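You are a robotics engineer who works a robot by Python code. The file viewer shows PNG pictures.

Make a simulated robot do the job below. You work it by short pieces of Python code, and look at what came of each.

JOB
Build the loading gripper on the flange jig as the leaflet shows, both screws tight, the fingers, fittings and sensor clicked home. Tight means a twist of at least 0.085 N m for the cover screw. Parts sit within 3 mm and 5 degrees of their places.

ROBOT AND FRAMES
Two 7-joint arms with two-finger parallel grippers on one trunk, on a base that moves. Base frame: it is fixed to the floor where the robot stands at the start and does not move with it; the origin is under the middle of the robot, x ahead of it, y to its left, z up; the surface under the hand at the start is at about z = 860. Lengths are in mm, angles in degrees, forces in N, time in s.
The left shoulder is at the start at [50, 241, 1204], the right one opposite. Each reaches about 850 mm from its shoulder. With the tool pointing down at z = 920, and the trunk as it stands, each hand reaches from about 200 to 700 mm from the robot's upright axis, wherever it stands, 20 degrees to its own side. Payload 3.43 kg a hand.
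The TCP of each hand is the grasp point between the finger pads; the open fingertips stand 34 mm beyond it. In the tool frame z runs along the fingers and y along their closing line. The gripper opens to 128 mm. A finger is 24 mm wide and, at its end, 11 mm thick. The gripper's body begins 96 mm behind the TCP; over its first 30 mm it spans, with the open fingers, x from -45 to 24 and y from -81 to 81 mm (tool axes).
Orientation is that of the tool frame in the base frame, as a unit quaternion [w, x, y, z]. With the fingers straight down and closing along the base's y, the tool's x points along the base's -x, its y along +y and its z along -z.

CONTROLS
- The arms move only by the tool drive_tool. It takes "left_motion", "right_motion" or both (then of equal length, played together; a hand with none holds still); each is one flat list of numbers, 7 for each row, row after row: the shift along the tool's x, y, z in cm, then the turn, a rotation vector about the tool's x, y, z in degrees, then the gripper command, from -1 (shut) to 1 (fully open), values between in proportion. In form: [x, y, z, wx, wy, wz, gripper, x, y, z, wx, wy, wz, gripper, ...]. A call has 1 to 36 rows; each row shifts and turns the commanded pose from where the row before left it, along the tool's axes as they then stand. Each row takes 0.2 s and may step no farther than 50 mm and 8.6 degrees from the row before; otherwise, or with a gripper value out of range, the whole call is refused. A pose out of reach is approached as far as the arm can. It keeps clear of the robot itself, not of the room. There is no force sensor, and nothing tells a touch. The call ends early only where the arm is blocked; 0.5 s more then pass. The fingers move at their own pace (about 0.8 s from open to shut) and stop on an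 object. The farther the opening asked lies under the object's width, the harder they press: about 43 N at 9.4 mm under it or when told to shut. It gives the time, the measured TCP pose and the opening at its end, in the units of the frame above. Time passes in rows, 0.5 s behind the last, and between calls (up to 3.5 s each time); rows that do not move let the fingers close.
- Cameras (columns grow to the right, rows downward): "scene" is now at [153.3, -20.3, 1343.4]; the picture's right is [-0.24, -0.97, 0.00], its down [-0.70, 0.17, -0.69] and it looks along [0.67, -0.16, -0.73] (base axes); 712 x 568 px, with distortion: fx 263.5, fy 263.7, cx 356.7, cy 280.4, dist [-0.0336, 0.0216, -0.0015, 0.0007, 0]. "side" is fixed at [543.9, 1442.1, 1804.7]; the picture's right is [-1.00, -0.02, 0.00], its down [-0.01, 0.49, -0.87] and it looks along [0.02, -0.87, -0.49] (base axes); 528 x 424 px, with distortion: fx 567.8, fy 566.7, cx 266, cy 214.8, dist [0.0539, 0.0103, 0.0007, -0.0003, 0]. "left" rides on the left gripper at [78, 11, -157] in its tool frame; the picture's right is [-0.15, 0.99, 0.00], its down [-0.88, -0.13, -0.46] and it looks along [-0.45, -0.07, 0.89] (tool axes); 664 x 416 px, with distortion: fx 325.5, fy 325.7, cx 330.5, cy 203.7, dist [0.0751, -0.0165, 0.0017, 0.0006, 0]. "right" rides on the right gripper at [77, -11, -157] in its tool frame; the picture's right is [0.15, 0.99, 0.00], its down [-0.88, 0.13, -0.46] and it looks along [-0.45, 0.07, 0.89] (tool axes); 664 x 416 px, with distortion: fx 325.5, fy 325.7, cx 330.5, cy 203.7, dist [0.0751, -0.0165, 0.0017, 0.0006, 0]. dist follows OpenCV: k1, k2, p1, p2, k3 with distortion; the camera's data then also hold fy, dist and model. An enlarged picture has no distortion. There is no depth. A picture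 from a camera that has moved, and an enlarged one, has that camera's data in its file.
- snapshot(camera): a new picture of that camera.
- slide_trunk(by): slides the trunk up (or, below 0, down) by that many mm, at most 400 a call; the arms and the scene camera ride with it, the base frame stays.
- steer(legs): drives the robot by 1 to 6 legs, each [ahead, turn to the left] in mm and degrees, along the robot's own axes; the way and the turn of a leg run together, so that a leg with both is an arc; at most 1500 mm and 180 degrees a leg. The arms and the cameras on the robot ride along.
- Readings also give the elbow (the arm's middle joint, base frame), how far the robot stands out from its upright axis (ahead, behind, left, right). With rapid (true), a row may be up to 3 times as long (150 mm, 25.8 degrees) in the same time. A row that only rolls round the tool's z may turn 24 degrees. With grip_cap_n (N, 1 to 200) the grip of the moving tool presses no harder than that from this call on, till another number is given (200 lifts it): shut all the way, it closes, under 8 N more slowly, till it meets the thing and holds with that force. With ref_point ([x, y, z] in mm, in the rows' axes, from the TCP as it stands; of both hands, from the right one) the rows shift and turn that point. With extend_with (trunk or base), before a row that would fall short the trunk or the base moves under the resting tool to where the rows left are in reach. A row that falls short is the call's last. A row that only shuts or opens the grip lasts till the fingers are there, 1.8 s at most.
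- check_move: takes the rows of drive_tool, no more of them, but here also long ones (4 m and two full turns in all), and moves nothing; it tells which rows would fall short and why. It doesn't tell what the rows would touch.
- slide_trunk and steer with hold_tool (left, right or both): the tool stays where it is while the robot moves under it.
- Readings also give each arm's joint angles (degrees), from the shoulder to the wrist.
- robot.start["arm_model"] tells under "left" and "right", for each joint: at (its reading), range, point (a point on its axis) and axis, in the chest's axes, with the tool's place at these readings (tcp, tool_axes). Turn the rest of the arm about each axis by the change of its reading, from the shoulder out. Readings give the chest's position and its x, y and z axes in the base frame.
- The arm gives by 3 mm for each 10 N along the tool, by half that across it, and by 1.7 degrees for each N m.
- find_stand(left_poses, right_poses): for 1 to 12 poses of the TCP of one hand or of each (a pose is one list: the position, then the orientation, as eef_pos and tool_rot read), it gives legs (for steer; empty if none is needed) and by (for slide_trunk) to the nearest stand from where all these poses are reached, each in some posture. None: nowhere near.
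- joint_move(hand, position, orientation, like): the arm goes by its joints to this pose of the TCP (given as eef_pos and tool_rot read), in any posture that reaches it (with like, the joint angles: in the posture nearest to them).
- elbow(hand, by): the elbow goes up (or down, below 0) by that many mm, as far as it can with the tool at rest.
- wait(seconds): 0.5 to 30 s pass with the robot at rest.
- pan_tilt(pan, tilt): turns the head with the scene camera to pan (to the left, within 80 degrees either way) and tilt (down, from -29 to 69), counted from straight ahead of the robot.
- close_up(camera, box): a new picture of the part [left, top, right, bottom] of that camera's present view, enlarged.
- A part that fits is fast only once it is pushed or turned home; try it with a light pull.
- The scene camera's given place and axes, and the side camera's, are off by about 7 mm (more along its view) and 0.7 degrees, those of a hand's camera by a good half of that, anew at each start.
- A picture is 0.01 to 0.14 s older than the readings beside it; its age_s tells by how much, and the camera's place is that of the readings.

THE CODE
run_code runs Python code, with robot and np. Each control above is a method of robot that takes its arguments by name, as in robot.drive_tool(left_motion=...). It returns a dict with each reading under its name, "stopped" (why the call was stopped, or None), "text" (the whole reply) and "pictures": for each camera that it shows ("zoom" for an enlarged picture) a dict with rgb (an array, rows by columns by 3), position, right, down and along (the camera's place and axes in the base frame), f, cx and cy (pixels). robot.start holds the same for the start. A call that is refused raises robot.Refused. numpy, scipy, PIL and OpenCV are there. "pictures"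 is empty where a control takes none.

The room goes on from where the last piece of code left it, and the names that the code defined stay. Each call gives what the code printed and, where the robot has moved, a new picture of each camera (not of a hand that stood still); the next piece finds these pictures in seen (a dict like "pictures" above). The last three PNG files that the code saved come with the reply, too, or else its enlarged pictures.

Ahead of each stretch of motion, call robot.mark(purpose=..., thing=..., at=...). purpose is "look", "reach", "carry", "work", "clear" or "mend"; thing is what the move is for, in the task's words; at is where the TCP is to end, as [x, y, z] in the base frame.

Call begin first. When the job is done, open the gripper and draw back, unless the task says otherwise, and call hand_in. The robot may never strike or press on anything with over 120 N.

Request:
begin()

```text
The code runs in /workdir/runs/start0.
time_s: 0.0
left_eef_pos: [389.5, 205.9, 1115.9]
left_tool_rot: [0.0, -0.001, 1.0, -0.001]
left_grip_width: 127.6
left_joint angles: [107.4, 49.3, -82.5, 112.5, 108.9, -104.3, 66.5]
left_elbow: [254.1, 460.3, 1271.7]
right_eef_pos: [346.3, -136.9, 1160.7]
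right_tool_rot: [0.0, 0.001, 1.0, 0.001]
right_grip_width: 128.0
right_joint angles: [103.3, 35.7, -66.7, 113.2, -66.1, 113.1, -95.2]
right_elbow: [304.0, -407.9, 1273.8]
trunk travel left (down, up): [-375.0, 26.0]
robot x, y, heading: [-0.4, 1.2, -0.2]
stands out: [435.0, 280.0, 526.0, 475.0]
chest position: [0.5, -0.6, 1203.1]
chest axes: [[1.0, 0.0, 0.0], [0.0, 1.0, 0.0], [0.0, 0.0, 1.0]]
head pan, tilt: [-13.7, 46.5]
at 0 s; pictures: scene, right, left, side
```

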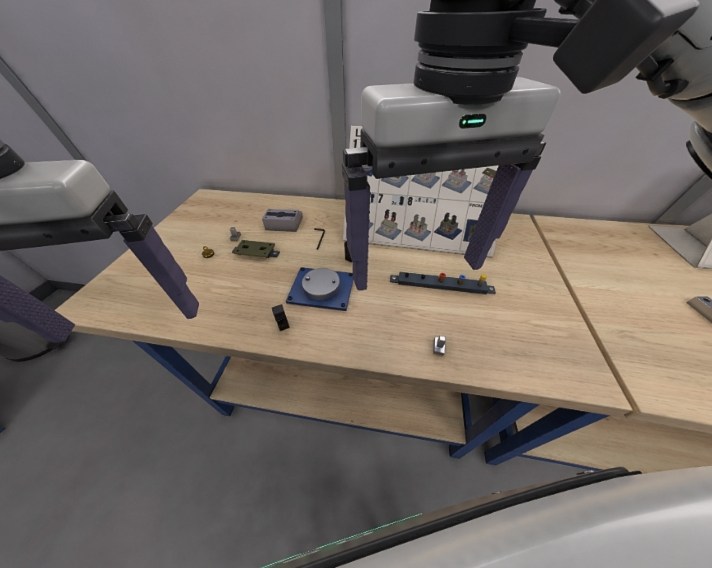

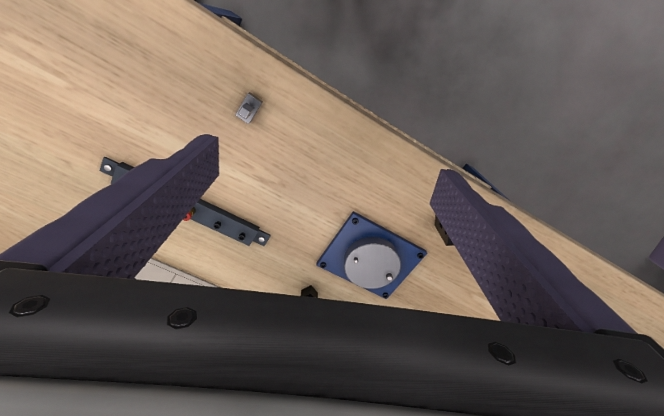

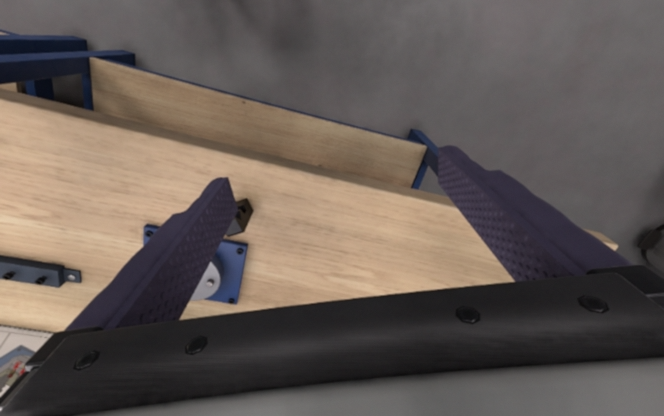

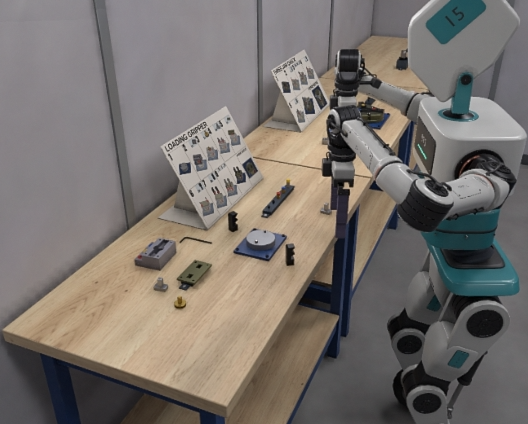

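```python
import numpy as np, cv2
from PIL import Image
print(robot.start.keys())
print(robot.start["arm_model"])
for k,v in robot.start["pictures"].items():
    print(k,{a:b for a,b in v.items() if a!='rgb'})
r=robot.close_up(camera="side", box=[150,100,280,235])
print(r['text'])
r2=robot.close_up(camera="scene", box=[340,120,510,260])
r3=robot.close_up(camera="scene", box=[190,190,370,340])
```

```text
dict_keys(['stopped', 'text', 'time_s', 'left_eef_pos', 'left_tool_rot', 'left_grip_width', 'left_joint angles', 'left_elbow', 'right_eef_pos', 'right_tool_rot', 'right_grip_width', 'right_joint angles', 'right_elbow', 'trunk travel left (down, up)', 'robot x, y, heading', 'stands out', 'chest position', 'chest axes', 'head pan, tilt', 'pictures', 'arm_model'])
{'left': {'at': [107.4, 49.29, -82.5, 112.5, 108.92, -104.32, 66.48], 'range': [[-66.0, 170.0], [-23.0, 147.0], [-147.0, 147.0], [2.0, 144.0], [-164.0, 164.0], [-115.0, 115.0], [-172.0, 172.0]], 'point': [[50.0, 176.8, 0.0], [50.0, 241.2, 0.0], [107.9, 311.6, 18.1], [256.5, 463.2, 67.4], [310.5, 387.1, 97.5], [389.7, 206.0, 148.1], [389.7, 206.0, 93.1]], 'axis': [[0.0, -1.0, 0.0], [-0.299, 0.0, 0.9543], [-0.6224, -0.7581, -0.195], [0.3909, -0.0852, -0.9165], [-0.3883, 0.8875, -0.2481], [-0.9162, -0.4008, 0.0003], [0.0, 0.0009, 1.0]], 'slides': [False, False, False, False, False, False, False], 'tcp': [389.7, 205.8, -87.9], 'tool_axes': [[-1.0, -0.0018, 0.0], [-0.0018, 1.0, -0.0009], [0.0, -0.0009, -1.0]]}, 'right': {'at': [103.3, 35.74, -66.74, 113.24, -66.11, 113.08, -95.17], 'range': [[-66.0, 170.0], [-23.0, 147.0], [-147.0, 147.0], [2.0, 144.0], [-164.0, 164.0], [-115.0, 115.0], [-172.0, 172.0]], 'point': [[50.0, -176.7, 0.0], [50.0, -241.1, 0.0], [123.5, -295.5, 17.4], [303.5, -407.3, 68.0], [329.6, -324.2, 113.2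], [346.8, -137.4, 193.4], [346.8, -137.4, 138.4]], 'axis': [[0.0, -1.0, 0.0], [0.23, 0.0, -0.9732], [0.7899, -0.5841, 0.1867], [-0.4358, -0.3206, 0.841], [0.0847, 0.9157, 0.3929], [-0.9958, 0.0918, 0.0006], [-0.0005, 0.0011, -1.0]], 'slides': [False, False, False, False, False, False, False], 'tcp': [346.7, -137.2, -42.6], 'tool_axes': [[-1.0, 0.0018, 0.0005], [0.0018, 1.0, 0.0011], [-0.0005, 0.0011, -1.0]]}}
scene {'position': array([ 153.3,  -20.3, 1343.4]), 'right': array([-0.2364, -0.9716,  0.    ]), 'down': array([-0.7049,  0.1715, -0.6883]), 'along': array([ 0.6687, -0.1627, -0.7255]), 'f': 263.5, 'cx': 356.7, 'cy': 280.4, 'fy': 263.7, 'dist': array([-0.0336,  0.0216, -0.0015,  0.0007,  0.    ]), 'model': 'radial', 'age_s': 0.021}
right {'position': array([ 268.8, -148.2, 1317. ]), 'right': array([-0.1441,  0.9896,  0.0018]), 'down': array([0.8811, 0.1275, 0.4555]), 'along': array([ 0.4505,  0.0673, -0.8903]), 'f': 325.5, 'cx': 330.5, 'cy': 203.7, 'fy': 325.7, 'dist': array([ 0.0751, -0.0165,  0.0017,  0.0006,  0.    ]), 'model': 'radial', 'age_s': 0.042}
left {'position': array([ 311.7,  217.1, 1273.8]), 'right': array([ 1.460e-01,  9.893e-01, -3.000e-04]), 'down': array([ 0.8803, -0.1298,  0.4565]), 'along': array([ 0.4516, -0.0669, -0.8897]), 'f': 325.5, 'cx': 330.5, 'cy': 203.7, 'fy': 325.7, 'dist': array([ 0.0751, -0.0165,  0.0017,  0.0006,  0.    ]), 'model': 'radial', 'age_s': 0.015}
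side {'position': array([ 543.9, 1442.1, 1804.7]), 'right': array([-0.9997, -0.0228,  0.    ]), 'down': array([-0.0112,  0.4881, -0.8727]), 'along': array([ 0.0199, -0.8725, -0.4882]), 'f': 567.8, 'cx': 266.0, 'cy': 214.8, 'fy': 566.7, 'dist': array([ 0.0539,  0.0103,  0.0007, -0.0003,  0.    ]), 'model': 'radial', 'age_s': 0.034}
3.15 times; it has an f, cx and cy of its own
at 0 s; pictures: 002_zoom.png, 003_zoom.png, 004_zoom.png
```

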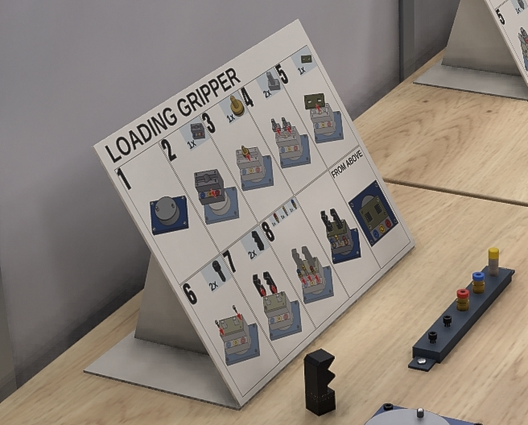

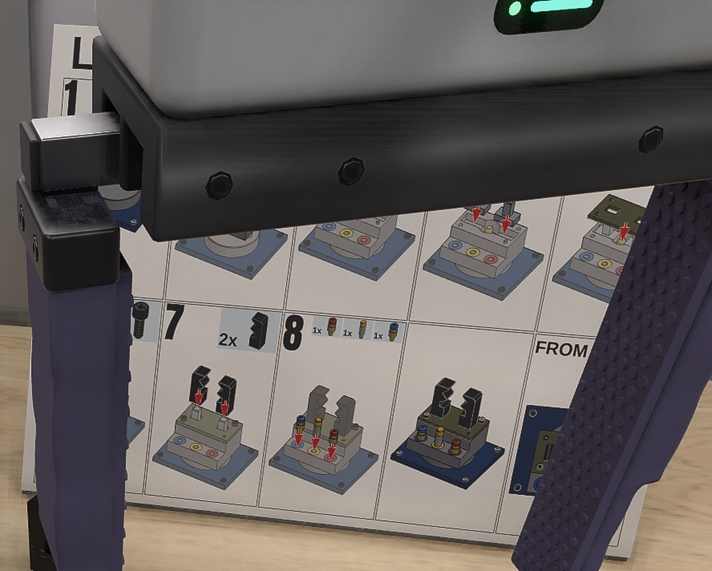

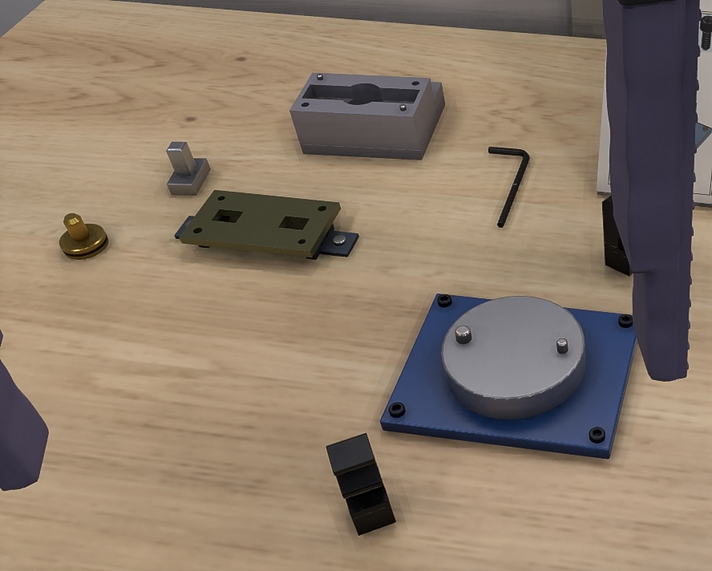

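```python
import os
def zoom(cam, box, name=None):
    r=robot.close_up(camera=cam, box=box)
    p=r['pictures']['zoom']
    if name:
        Image.fromarray(p['rgb']).save(name)
    return p
def zc(cam,cx,cy,mag=6,name=None):
    W,H={'scene':(712,568),'side':(528,424),'left':(664,416),'right':(664,416)}[cam]
    w=W/mag;h=H/mag
    x0=min(max(0,cx-w/2),W-w); y0=min(max(0,cy-h/2),H-h)
    return zoom(cam,[x0,y0,x0+w,y0+h],name)
def up(p,name,s=2):
    im=Image.fromarray(p['rgb']); im=im.resize((int(im.width*s),int(im.height*s)),Image.LANCZOS); im.save(name)
a=zc('side',205,155,6); up(a,'a.png')
b=zc('side',225,195,6); up(b,'b.png')
c=zc('scene',425,210,6); up(c,'c.png',1.6)
print({k:v for k,v in a.items() if k!='rgb'})
```

```text
{'position': array([ 543.9, 1442.1, 1804.7]), 'right': array([-0.9997, -0.0228,  0.    ]), 'down': array([-0.0112,  0.4881, -0.8727]), 'along': array([ 0.0199, -0.8725, -0.4882]), 'f': 3412.8, 'cx': 629.7, 'cy': 572.1, 'age_s': 0.034}
at 0 s; pictures: a.png, b.png, c.png
```

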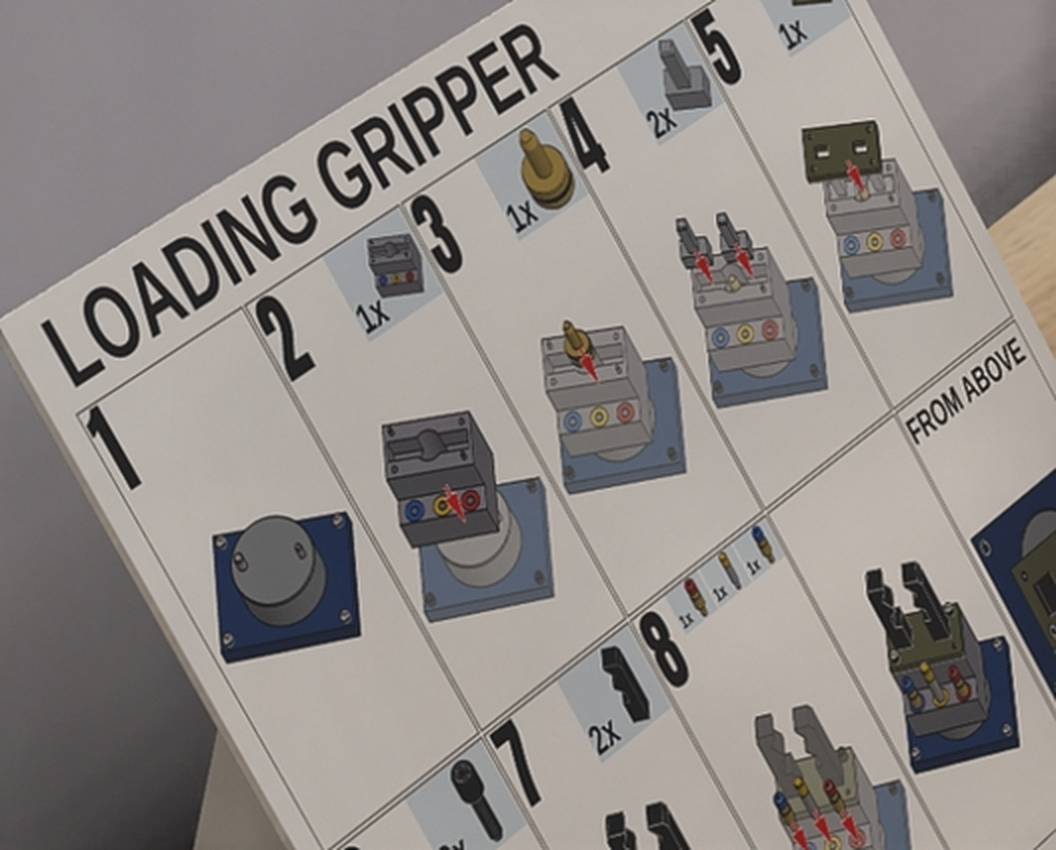

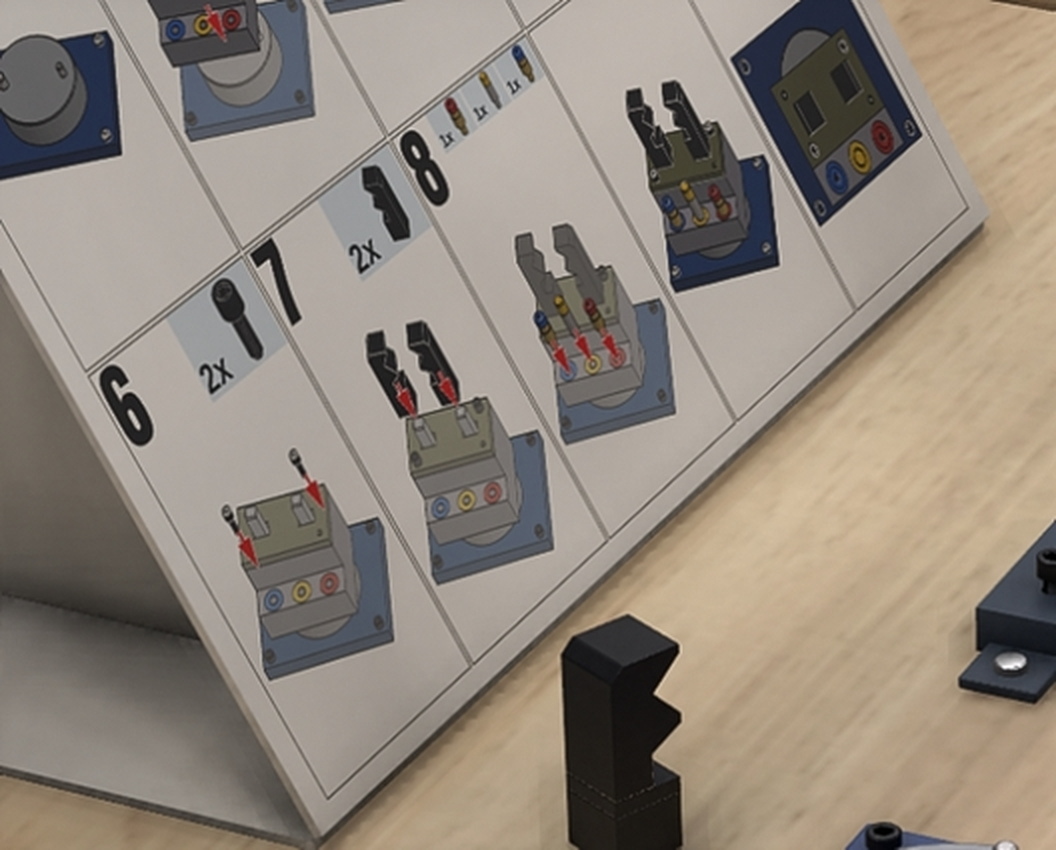

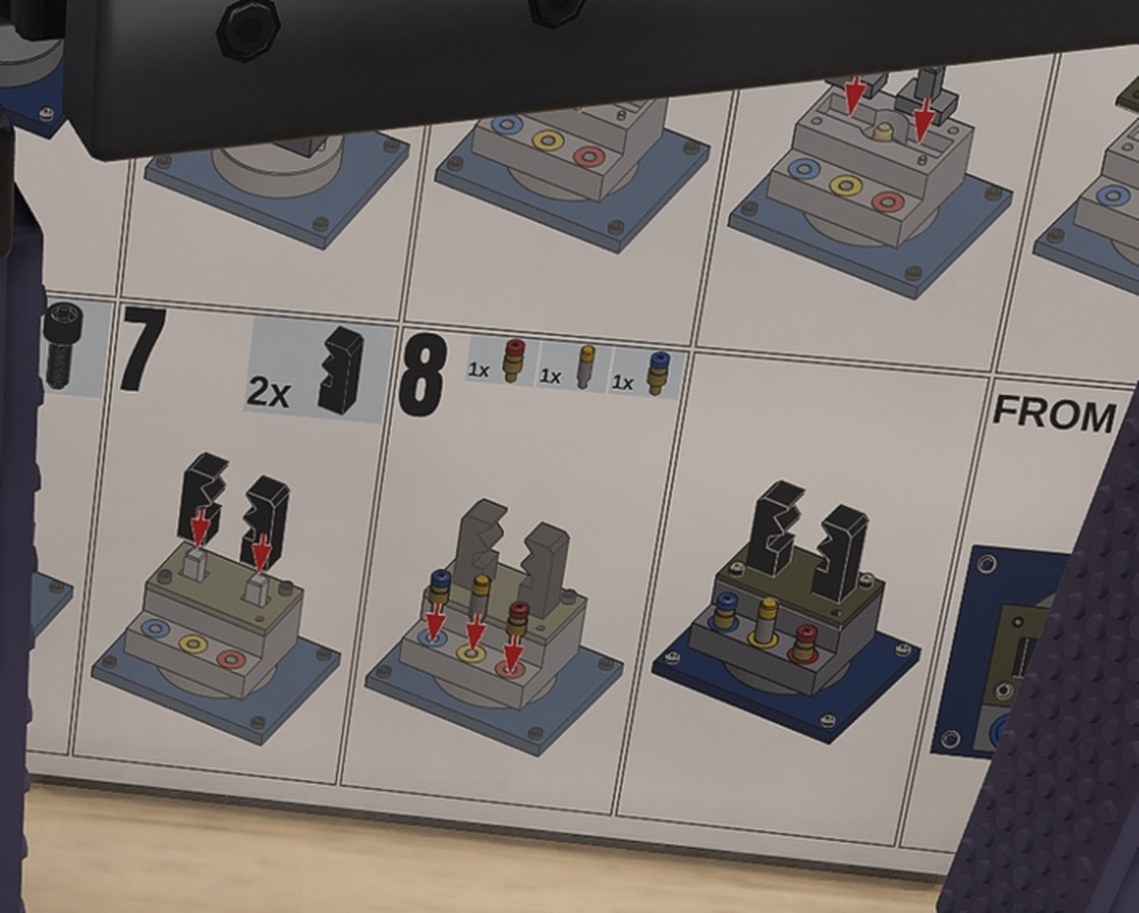

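```python
Z={}
Z['s_body']=zc('scene',270,230,6); up(Z['s_body'],'a.png',1.6)
Z['s_jig']=zc('scene',318,290,6); up(Z['s_jig'],'b.png',1.6)
Z['s_rack']=zc('scene',443,305,6); up(Z['s_rack'],'c.png',1.6)
```

```text
at 0 s; pictures: a.png, b.png, c.png
```

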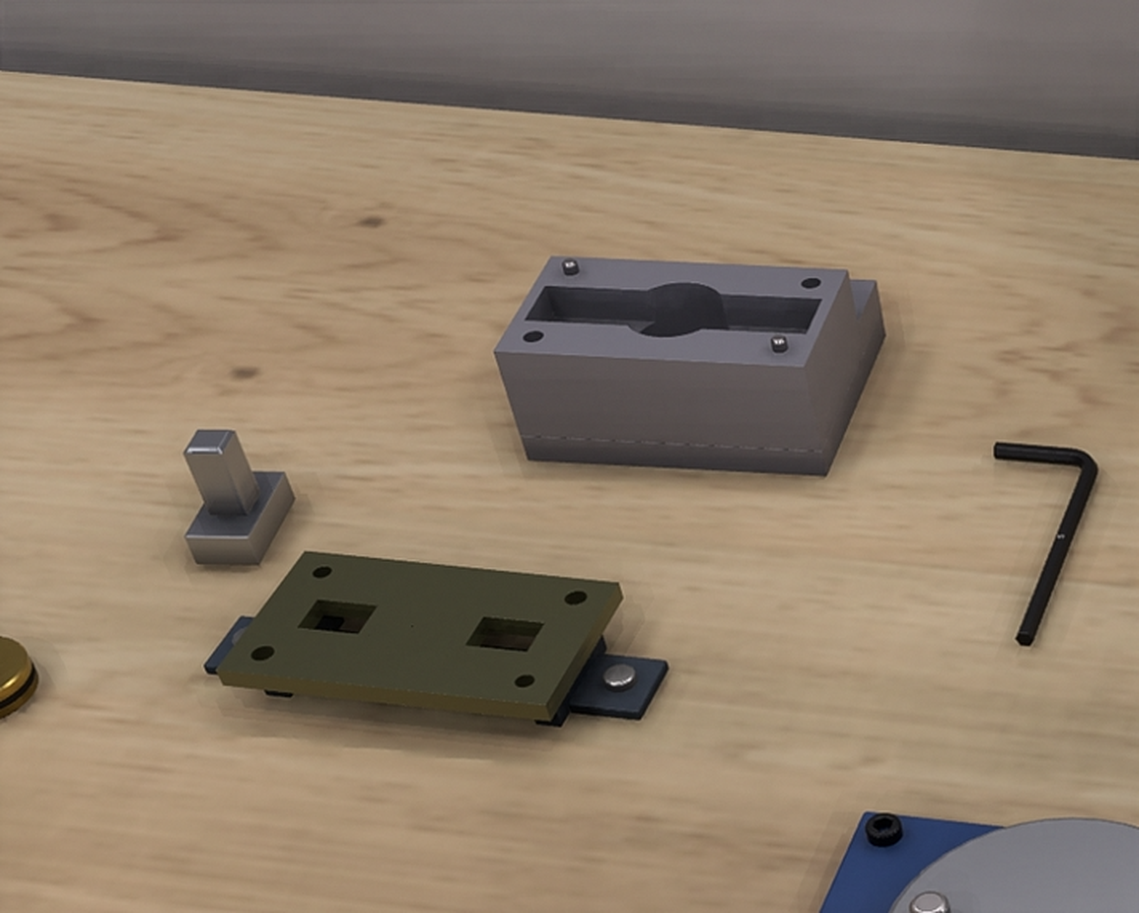

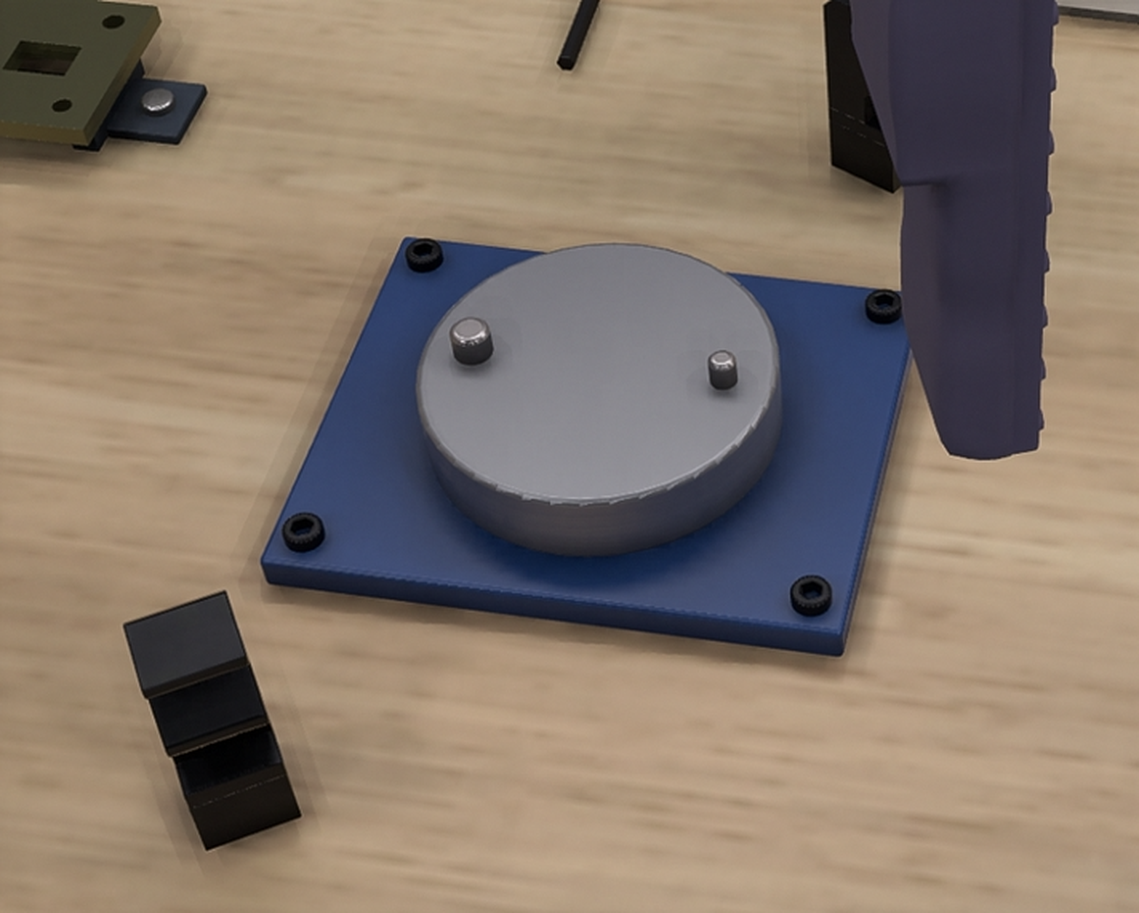

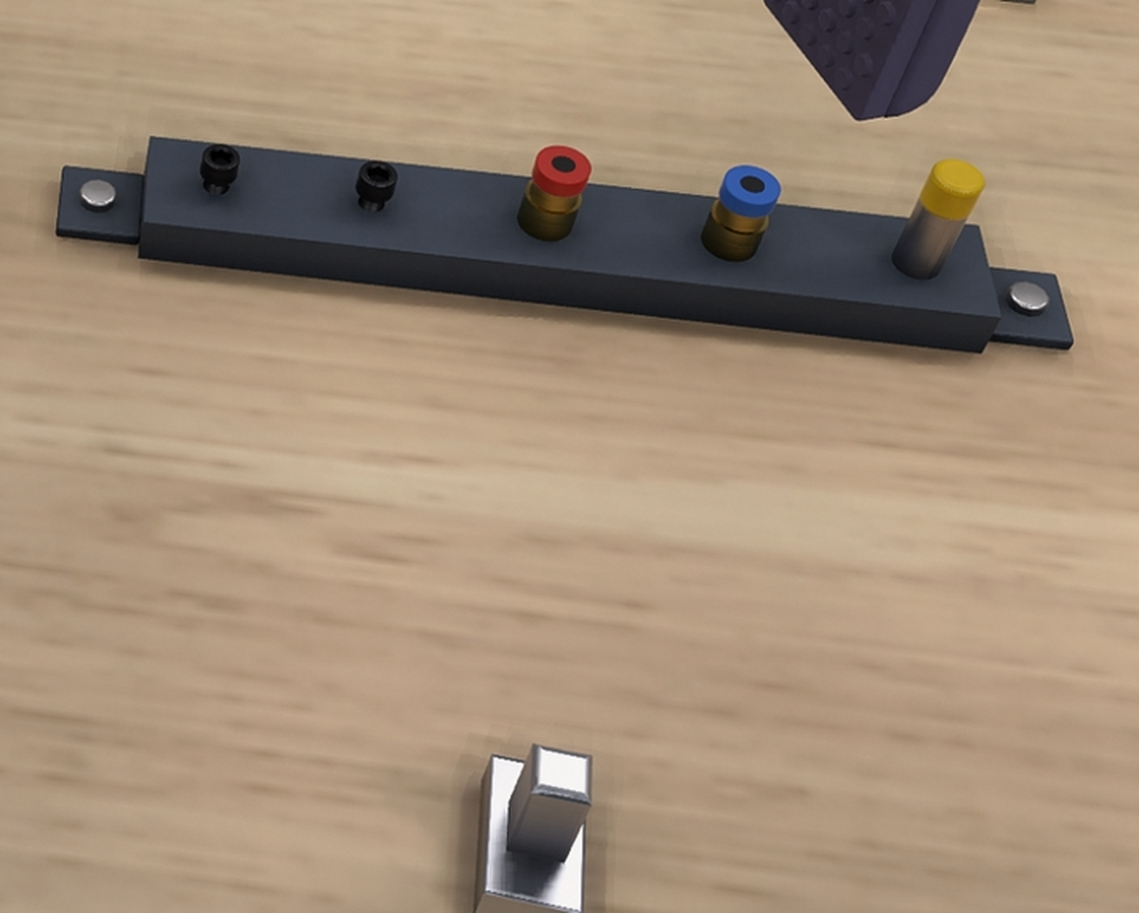

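```python
Z['d_body']=zc('side',175,272,6); up(Z['d_body'],'a.png',2)
Z['d_jig']=zc('side',262,238,6); up(Z['d_jig'],'b.png',2)
Z['d_rack']=zc('side',295,200,6); up(Z['d_rack'],'c.png',2)
```

```text
at 0 s; pictures: a.png, b.png, c.png
```

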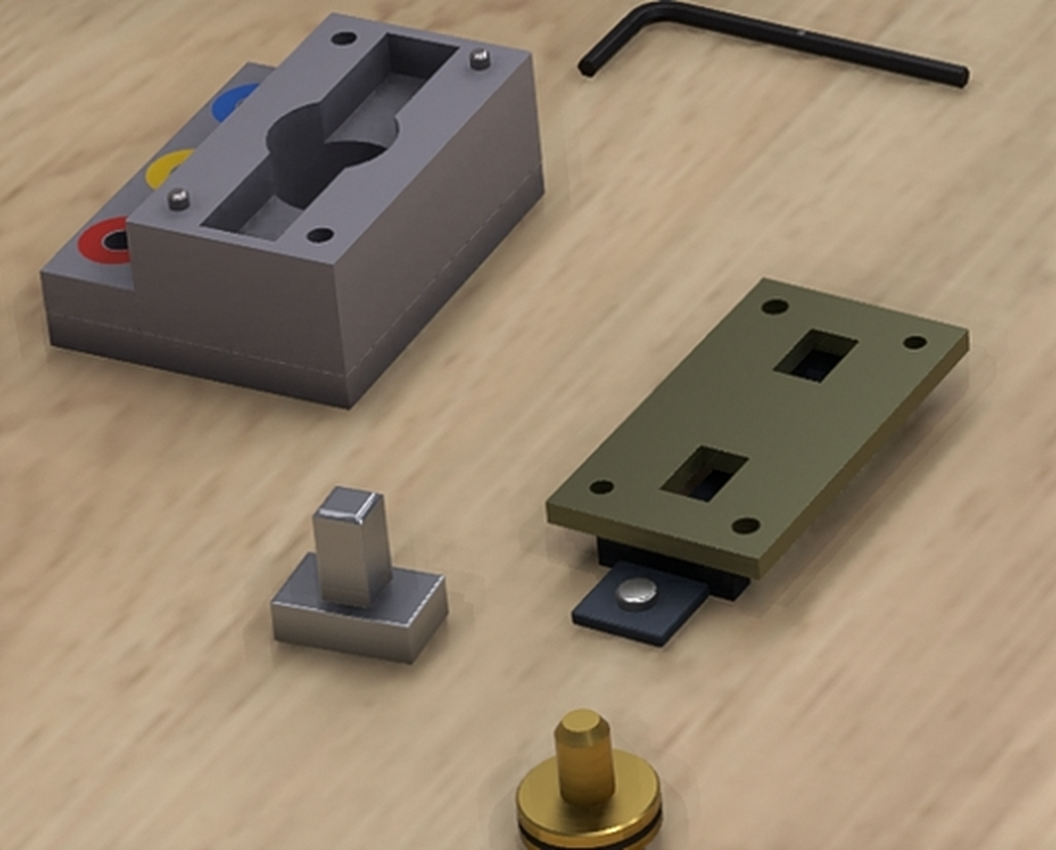

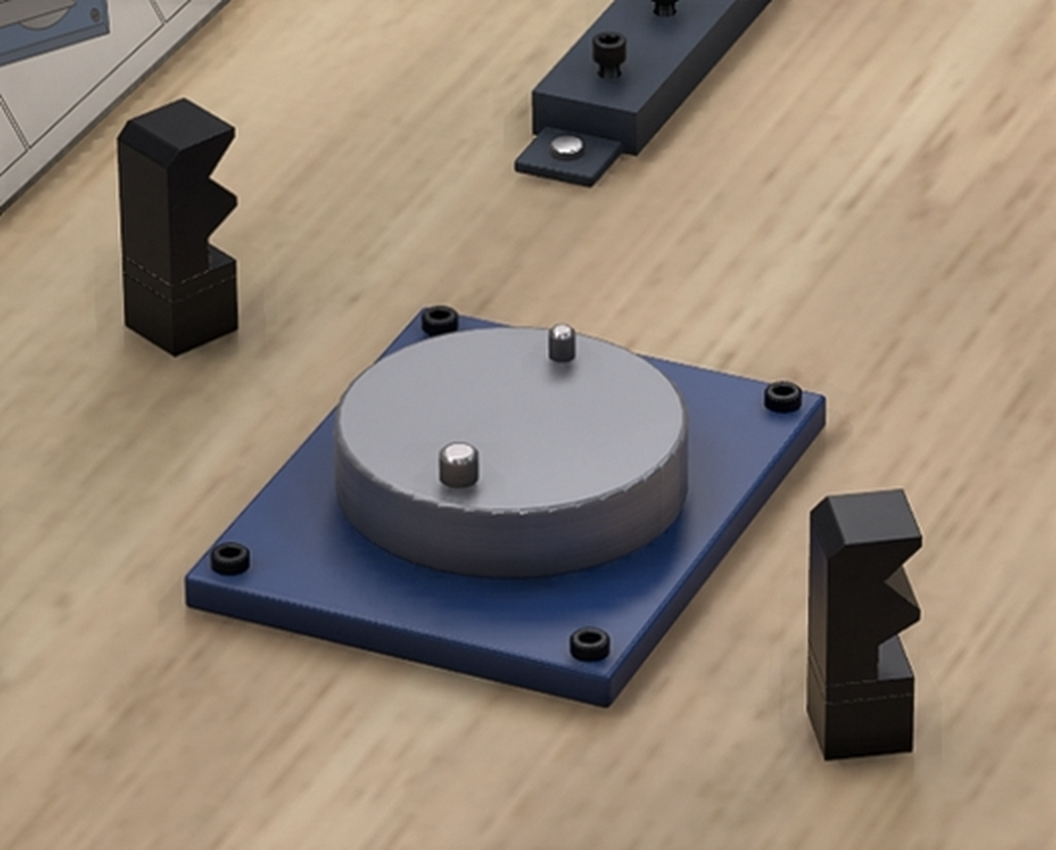

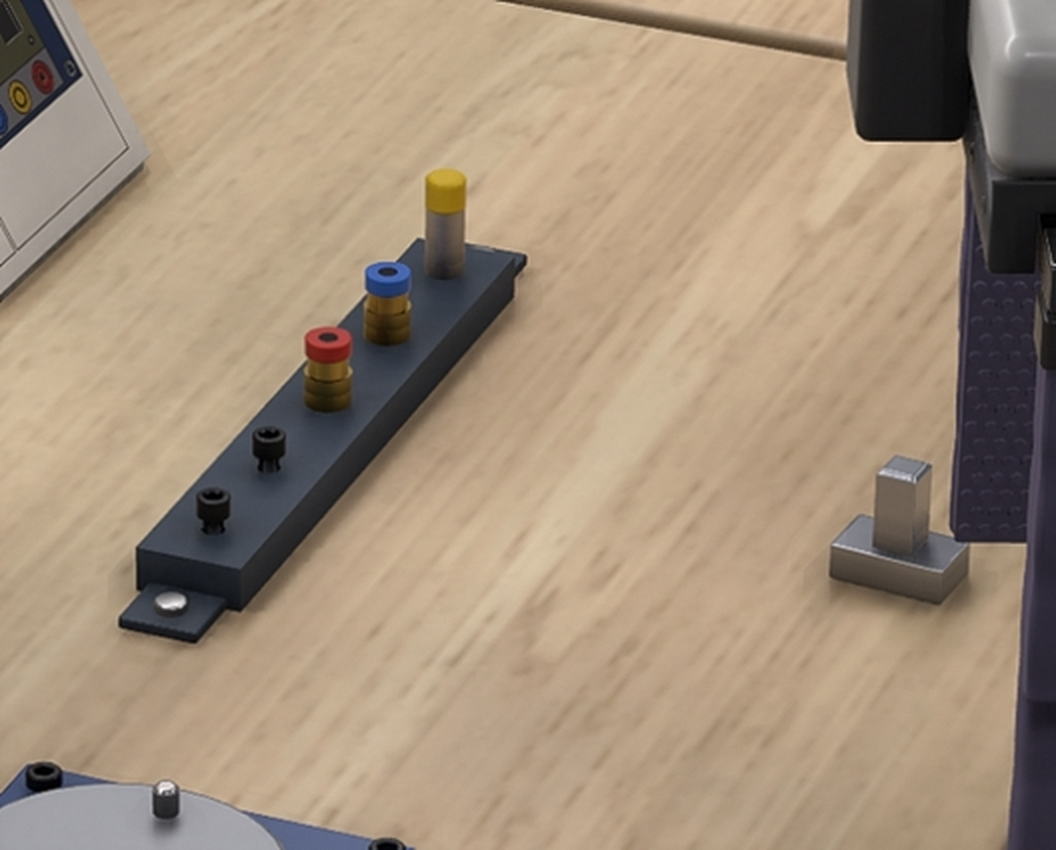

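```python
Z['r_jig']=zc('right',372,255,4); up(Z['r_jig'],'a.png',1.7)
Z['r_jaw']=zc('right',250,108,6); up(Z['r_jaw'],'b.png',1.7)
Z['l_fin']=zc('left',225,240,4); up(Z['l_fin'],'c.png',1.7)
```

```text
at 0 s; pictures: a.png, b.png, c.png
```

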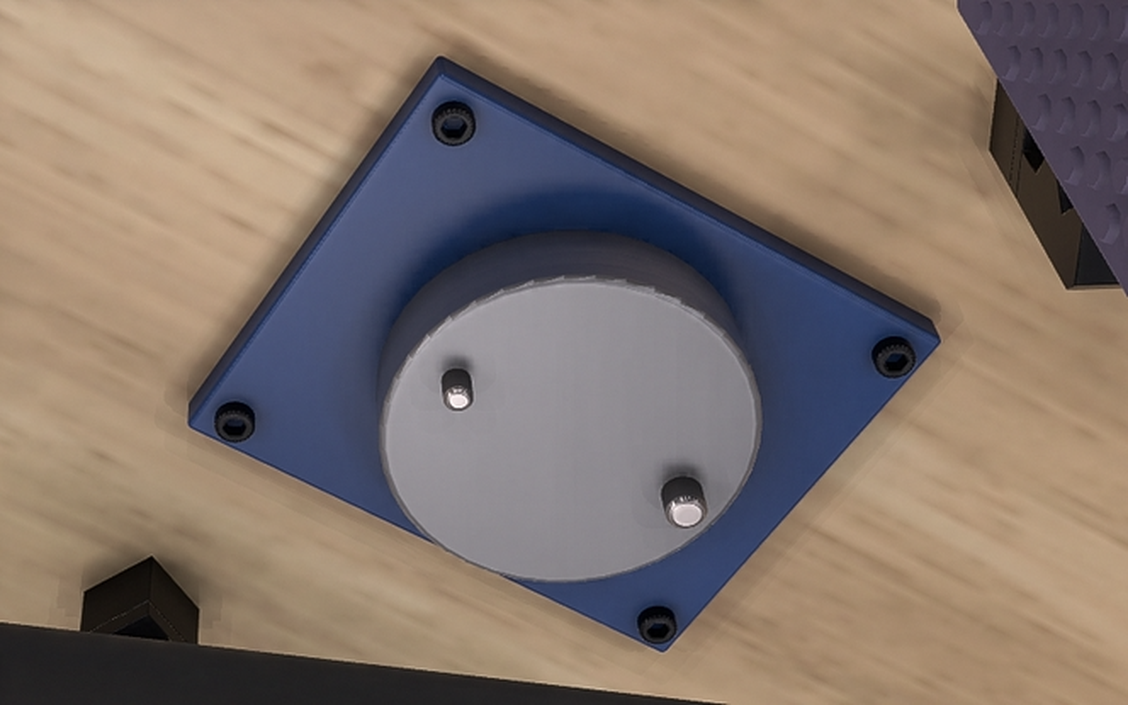

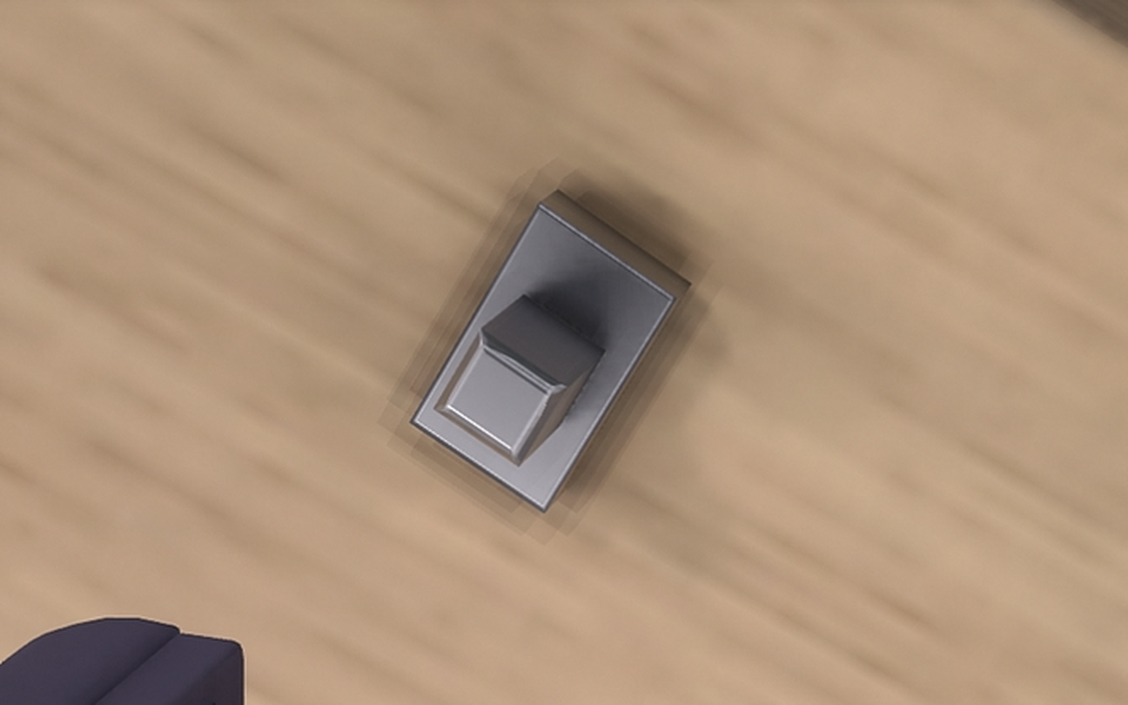

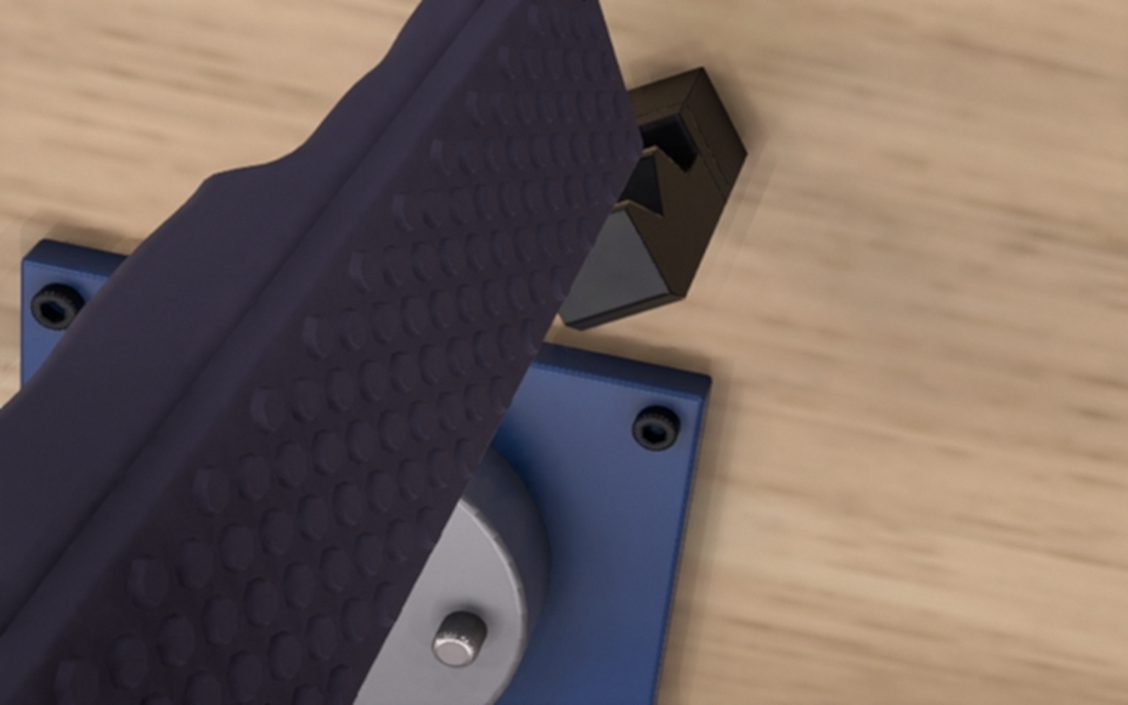

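```python
lib = r'''
import numpy as np, cv2
from PIL import Image, ImageDraw
from scipy.spatial.transform import Rotation as Rot
from scipy.optimize import least_squares
def camR(p):
    R=np.array([p['right'],p['down'],p['along']],float).T
    U,_,Vt=np.linalg.svd(R); return U@Vt
def q2R(q): return Rot.from_quat([q[1],q[2],q[3],q[0]]).as_matrix()
def R2q(R):
    q=Rot.from_matrix(R).as_quat(); return [float(q[3]),float(q[0]),float(q[1]),float(q[2])]
def rv(v): return Rot.from_rotvec(np.radians(v)).as_matrix()
def Rz(a): return rv([0,0,a])
'''
exec(lib)
V={}  # views
def addview(name,p,cam,stop,s):
    V[name]=dict(p=p,cam=cam,stop=stop,s=s,R=camR(p),C=np.array(p['position'],float))
for k,p in Z.items():
    cam={'s':'scene','d':'side','r':'right','l':'left'}[k[0]]
    addview(k,p,cam,0,{'s':1.6,'d':2,'r':1.7,'l':1.7}[k[0]])
OBS=[]
def ob(view,**pts):
    for n,uv in pts.items():
        OBS.append((view,n,np.array(uv,float)))
ob('s_jig',J1=(424,251),J2=(883,301),J3=(303,526),J4=(811,590),PB=(470,327),PS=(722,358),C1=(405,238),C3=(262,562),C4=(843,634),
   FA1=(207,850),FA2=(301,816),CVn1=(62,105),CVn2=(113,22),CR=(157,99),KE=(566,65),FB1=(832,165),FB2=(893,191))
ob('d_jig',J1=(230,552),J2=(439,314),J3=(590,638),J4=(783,390),PB=(459,451),PS=(562,330),C1=(186,578),C3=(611,680),C4=(825,396),
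   FA1=(913,751),FB1=(175,355),FB2=(237,329),RL=(567,144),S1=(609,40))
ob('r_jig',J4=(454,125),J2=(234,425),J3=(894,360),J1=(657,628),PB=(686,512),PS=(458,399),C3=(940,341),C1=(664,651),C4=(441,74),FB2=(152,557))
ob('l_fin',J4=(56,308),J3=(655,431),PB=(454,651),C3=(702,397),FA1=(746,153))
ob('s_body',H1=(552,257),H2=(848,270),H3=(496,352),H4=(806,366),H3b=(527,460),H4b=(827,475),HS2=(811,283),HS3=(533,337),HP1=(570,264),HP4=(779,341),
   CV1=(305,551),CV2=(620,583),CV3=(218,671),CV4=(549,705),CVn1=(525,681),CVn2=(576,598),CVn3=(262,653),CVn4=(322,572),CR=(620,675),KE=(1025,640),KS=(996,451),
   JAt=(211,438),J1=(884,826))
ob('d_body',H1=(127,222),H2=(333,13),H3=(335,264),H4=(532,52),H3b=(350,408),H4b=(545,192),HS2=(343,38),HS3=(320,235),HP1=(178,194),HP4=(480,54),
   CV1=(548,502),CV2=(765,278),CV3=(759,559),CV4=(969,330),CVn1=(915,343),CVn2=(775,307),CVn3=(746,526),CVn4=(601,487),KE=(967,76),KS=(585,71),JAt=(349,500))
ob('s_rack',S1=(220,156),S2=(376,173),FR=(563,163),FBl=(752,184),FY=(959,174),RL=(98,191),JBt=(561,769))
ob('d_rack',S1=(213,496),S2=(269,435),FR=(328,337),FBl=(388,272),FY=(446,177),RL=(170,600),JBt=(906,465),J2=(43,770),PS=(166,787))
ob('r_jaw',JBt=(496,402))
CAMS=['scene','side','left','right']
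SIG={'scene':(5,5,8,.5,.5,.5),'side':(5,5,8,.5,.5,.5),'left':(2.5,2.5,4,.3,.3,.3),'right':(2.5,2.5,4,.3,.3,.3)}
D={c:np.zeros(6) for c in CAMS}
def pose(v,D_=None):
    d=(D_ or D)[v['cam']]
    return v['C']+v['R']@d[:3], v['R']@rv(d[3:])
def proj(view,X,D_=None):
    v=V[view]; C,R=pose(v,D_); p=v['p']
    Y=(np.asarray(X,float)-C)@R
    return (np.stack([p['f']*Y[...,0]/Y[...,2]+p['cx'],p['f']*Y[...,1]/Y[...,2]+p['cy']],-1)+.5)*v['s']-.5
def ray(view,uv,D_=None):
    v=V[view]; C,R=pose(v,D_); p=v['p']
    u=(np.array(uv,float)+.5)/v['s']-.5
    d=R@np.array([(u[0]-p['cx'])/p['f'],(u[1]-p['cy'])/p['f'],1]); return C,d/np.linalg.norm(d)
def onz(view,uv,z):
    C,d=ray(view,uv); return C+d*(z-C[2])/d[2]
def tri(lst):
    A=np.zeros((3,3));b=np.zeros(3)
    for view,uv in lst:
        C,d=ray(view,uv); M=np.eye(3)-np.outer(d,d); A+=M;b+=M@C
    return np.linalg.solve(A,b)
names=sorted({o[1] for o in OBS})
P={n:tri([(o[0],o[2]) for o in OBS if o[1]==n]) for n in names}
def res(x):
    D_={c:x[6*i:6*i+6] for i,c in enumerate(CAMS)}
    P_={n:x[24+3*i:27+3*i] for i,n in enumerate(names)}
    r=[(proj(v,P_[n],D_)-uv)/2 for v,n,uv in OBS]
    r+= [D_[c]/np.array(SIG[c]) for c in CAMS]
    for grp in (['J1','J2','J3','J4'],['H1','H2','H3','H4'],['C1','C3','C4'],['FA1','FB1','FB2','H3b','H4b'],['CV1','CV2','CV3','CV4']):
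        z=np.array([P_[n][2] for n in grp]); r.append((z-z.mean())/.3)
    return np.concatenate(r)
names=[n for n in names if sum(o[1]==n for o in OBS)>1]; OBS=[o for o in OBS if o[1] in names]
x0=np.concatenate([np.zeros(24)]+[P[n] for n in names])
s=least_squares(res,x0,loss='soft_l1')
D={c:s.x[6*i:6*i+6] for i,c in enumerate(CAMS)}
P={n:s.x[24+3*i:27+3*i] for i,n in enumerate(names)}
np.set_printoptions(precision=2,suppress=True,linewidth=150)
for c in CAMS: print(c,D[c])
for n in names: print(n,P[n],[ (v,np.round(proj(v,P[n])-uv,1).tolist()) for v,m,uv in OBS if m==n])
```

```text
scene [0. 0. 0. 0. 0. 0.]
side [0. 0. 0. 0. 0. 0.]
left [0. 0. 0. 0. 0. 0.]
right [0. 0. 0. 0. 0. 0.]
C1 [670.41   7.32 873.32] [('s_jig', [-12.0, -8.0]), ('d_jig', [16.2, 12.1]), ('r_jig', [-16.9, 6.8])]
C3 [564.13  52.39 874.26] [('s_jig', [-18.9, -7.5]), ('d_jig', [12.2, 12.7]), ('r_jig', [-15.3, 11.4]), ('l_fin', [-13.6, -6.6])]
C4 [508.45 -80.61 875.55] [('s_jig', [-9.1, -7.5]), ('d_jig', [19.9, 11.3]), ('r_jig', [-16.7, 14.0])]
CR [ 153.3  -20.3 1343.4] [('s_jig', [0.5, 0.1]), ('s_body', [-0.4, -0.1])]
CV1 [819.65 157.21 878.03] [('s_body', [1.5, -7.4]), ('d_body', [5.8, 8.0])]
CV2 [781.29  64.94 878.63] [('s_body', [1.9, -9.0]), ('d_body', [6.5, 9.1])]
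CV3 [767.77 178.28 878.01] [('s_body', [1.8, -8.2]), ('d_body', [6.6, 8.2])]
CV4 [729.42  85.96 878.76] [('s_body', [1.9, -8.8]), ('d_body', [6.5, 8.3])]
CVn1 [741.03  92.78 878.46] [('s_jig', [1.4, -6.0]), ('s_body', [1.3, -6.3]), ('d_body', [9.1, 11.9])]
CVn2 [776.5   78.16 878.11] [('s_jig', [1.6, -6.5]), ('s_body', [1.1, -6.1]), ('d_body', [9.2, 12.8])]
CVn3 [772.35 166.35 878.56] [('s_body', [1.8, -8.1]), ('d_body', [6.4, 8.2])]
CVn4 [808.04 151.6  878.2 ] [('s_body', [1.8, -8.3]), ('d_body', [6.5, 8.8])]
FA1 [498.34  71.71 867.84] [('s_jig', [-31.3, -38.3]), ('d_jig', [-19.7, 11.7]), ('l_fin', [-43.5, -56.3])]
FB1 [ 684.58 -117.87  863.  ] [('s_jig', [3.0, -13.2]), ('d_jig', [8.4, 11.8])]
FB2 [ 666.79 -128.54  864.24] [('s_jig', [-7.9, -7.5]), ('d_jig', [15.3, 14.1]), ('r_jig', [-14.6, 9.7])]
FBl [ 521.   -370.24  899.31] [('s_rack', [5.3, -18.6]), ('d_rack', [8.8, 13.6])]
FR [ 538.67 -327.45  899.44] [('s_rack', [4.9, -17.9]), ('d_rack', [8.8, 13.3])]
FY [ 503.56 -413.21  909.89] [('s_rack', [6.1, -19.4]), ('d_rack', [8.5, 13.9])]
H1 [932.01  77.95 901.06] [('s_body', [1.5, -7.9]), ('d_body', [5.4, 9.5])]
H2 [899.96 -16.63 901.93] [('s_body', [1.9, -9.0]), ('d_body', [5.6, 10.3])]
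H3 [878.44  95.51 901.46] [('s_body', [1.6, -8.5]), ('d_body', [6.0, 9.7])]
H3b [878.41  96.1  860.43] [('s_body', [1.7, -8.2]), ('d_body', [6.2, 9.4])]
H4 [846.69   1.06 902.21] [('s_body', [1.9, -9.2]), ('d_body', [5.9, 10.1])]
H4b [846.5    1.36 860.93] [('s_body', [1.9, -8.8]), ('d_body', [6.1, 9.7])]
HP1 [920.55  71.4  904.65] [('s_body', [1.7, -9.0]), ('d_body', [6.1, 10.6])]
HP4 [858.14   7.97 905.45] [('s_body', [2.1, -10.2]), ('d_body', [6.5, 11.2])]
HS2 [895.01  -4.28 902.08] [('s_body', [2.0, -9.5]), ('d_body', [6.0, 10.9])]
HS3 [884.09  84.02 901.83] [('s_body', [1.7, -9.0]), ('d_body', [6.2, 10.3])]
J1 [659.06   1.54 876.95] [('s_jig', [-7.5, -5.9]), ('d_jig', [18.6, 14.0]), ('r_jig', [-20.1, 4.6]), ('s_body', [-7.4, -6.3])]
J2 [ 612.45 -114.39  878.88] [('s_jig', [-5.6, -14.0]), ('d_jig', [12.9, 11.5]), ('r_jig', [-17.5, 18.7]), ('d_rack', [12.9, 11.9])]
J3 [569.05  41.34 878.46] [('s_jig', [-17.8, -6.5]), ('d_jig', [14.0, 15.1]), ('r_jig', [-14.8, 13.9]), ('l_fin', [-14.8, -4.5])]
J4 [520.57 -74.79 878.61] [('s_jig', [-12.4, -6.7]), ('d_jig', [15.7, 18.3]), ('r_jig', [-12.9, 18.7]), ('l_fin', [-17.8, -3.3])]
JAt [859.79 181.71 895.49] [('s_body', [1.4, -7.1]), ('d_body', [5.5, 8.0])]
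JBt [ 373.37 -242.72  905.26] [('s_rack', [2.3, -8.8]), ('d_rack', [21.8, 11.1]), ('r_jaw', [-12.4, 41.2])]
KE [743.97 -49.3  863.64] [('s_jig', [1.7, -8.0]), ('s_body', [1.7, -6.9]), ('d_body', [10.0, 14.5])]
KS [844.79 -53.59 862.41] [('s_body', [2.0, -9.1]), ('d_body', [6.0, 10.0])]
PB [602.95  -6.12 902.18] [('s_jig', [-15.7, -7.5]), ('d_jig', [13.3, 16.1]), ('r_jig', [-14.8, 13.9]), ('l_fin', [-13.1, -4.5])]
PS [578.6  -66.6  903.16] [('s_jig', [-8.0, -13.9]), ('d_jig', [13.2, 10.9]), ('r_jig', [-19.3, 18.4]), ('d_rack', [13.2, 10.3])]
RL [ 582.99 -222.56  871.63] [('d_jig', [5.3, 7.6]), ('s_rack', [4.7, -20.0]), ('d_rack', [6.3, 8.0])]
S1 [ 571.59 -249.99  889.84] [('d_jig', [5.9, 8.2]), ('s_rack', [5.4, -21.9]), ('d_rack', [5.9, 8.6])]
S2 [ 555.34 -286.04  889.08] [('s_rack', [4.3, -16.9]), ('d_rack', [8.9, 12.8])]
at 0 s; pictures: none, as the robot has not moved
```

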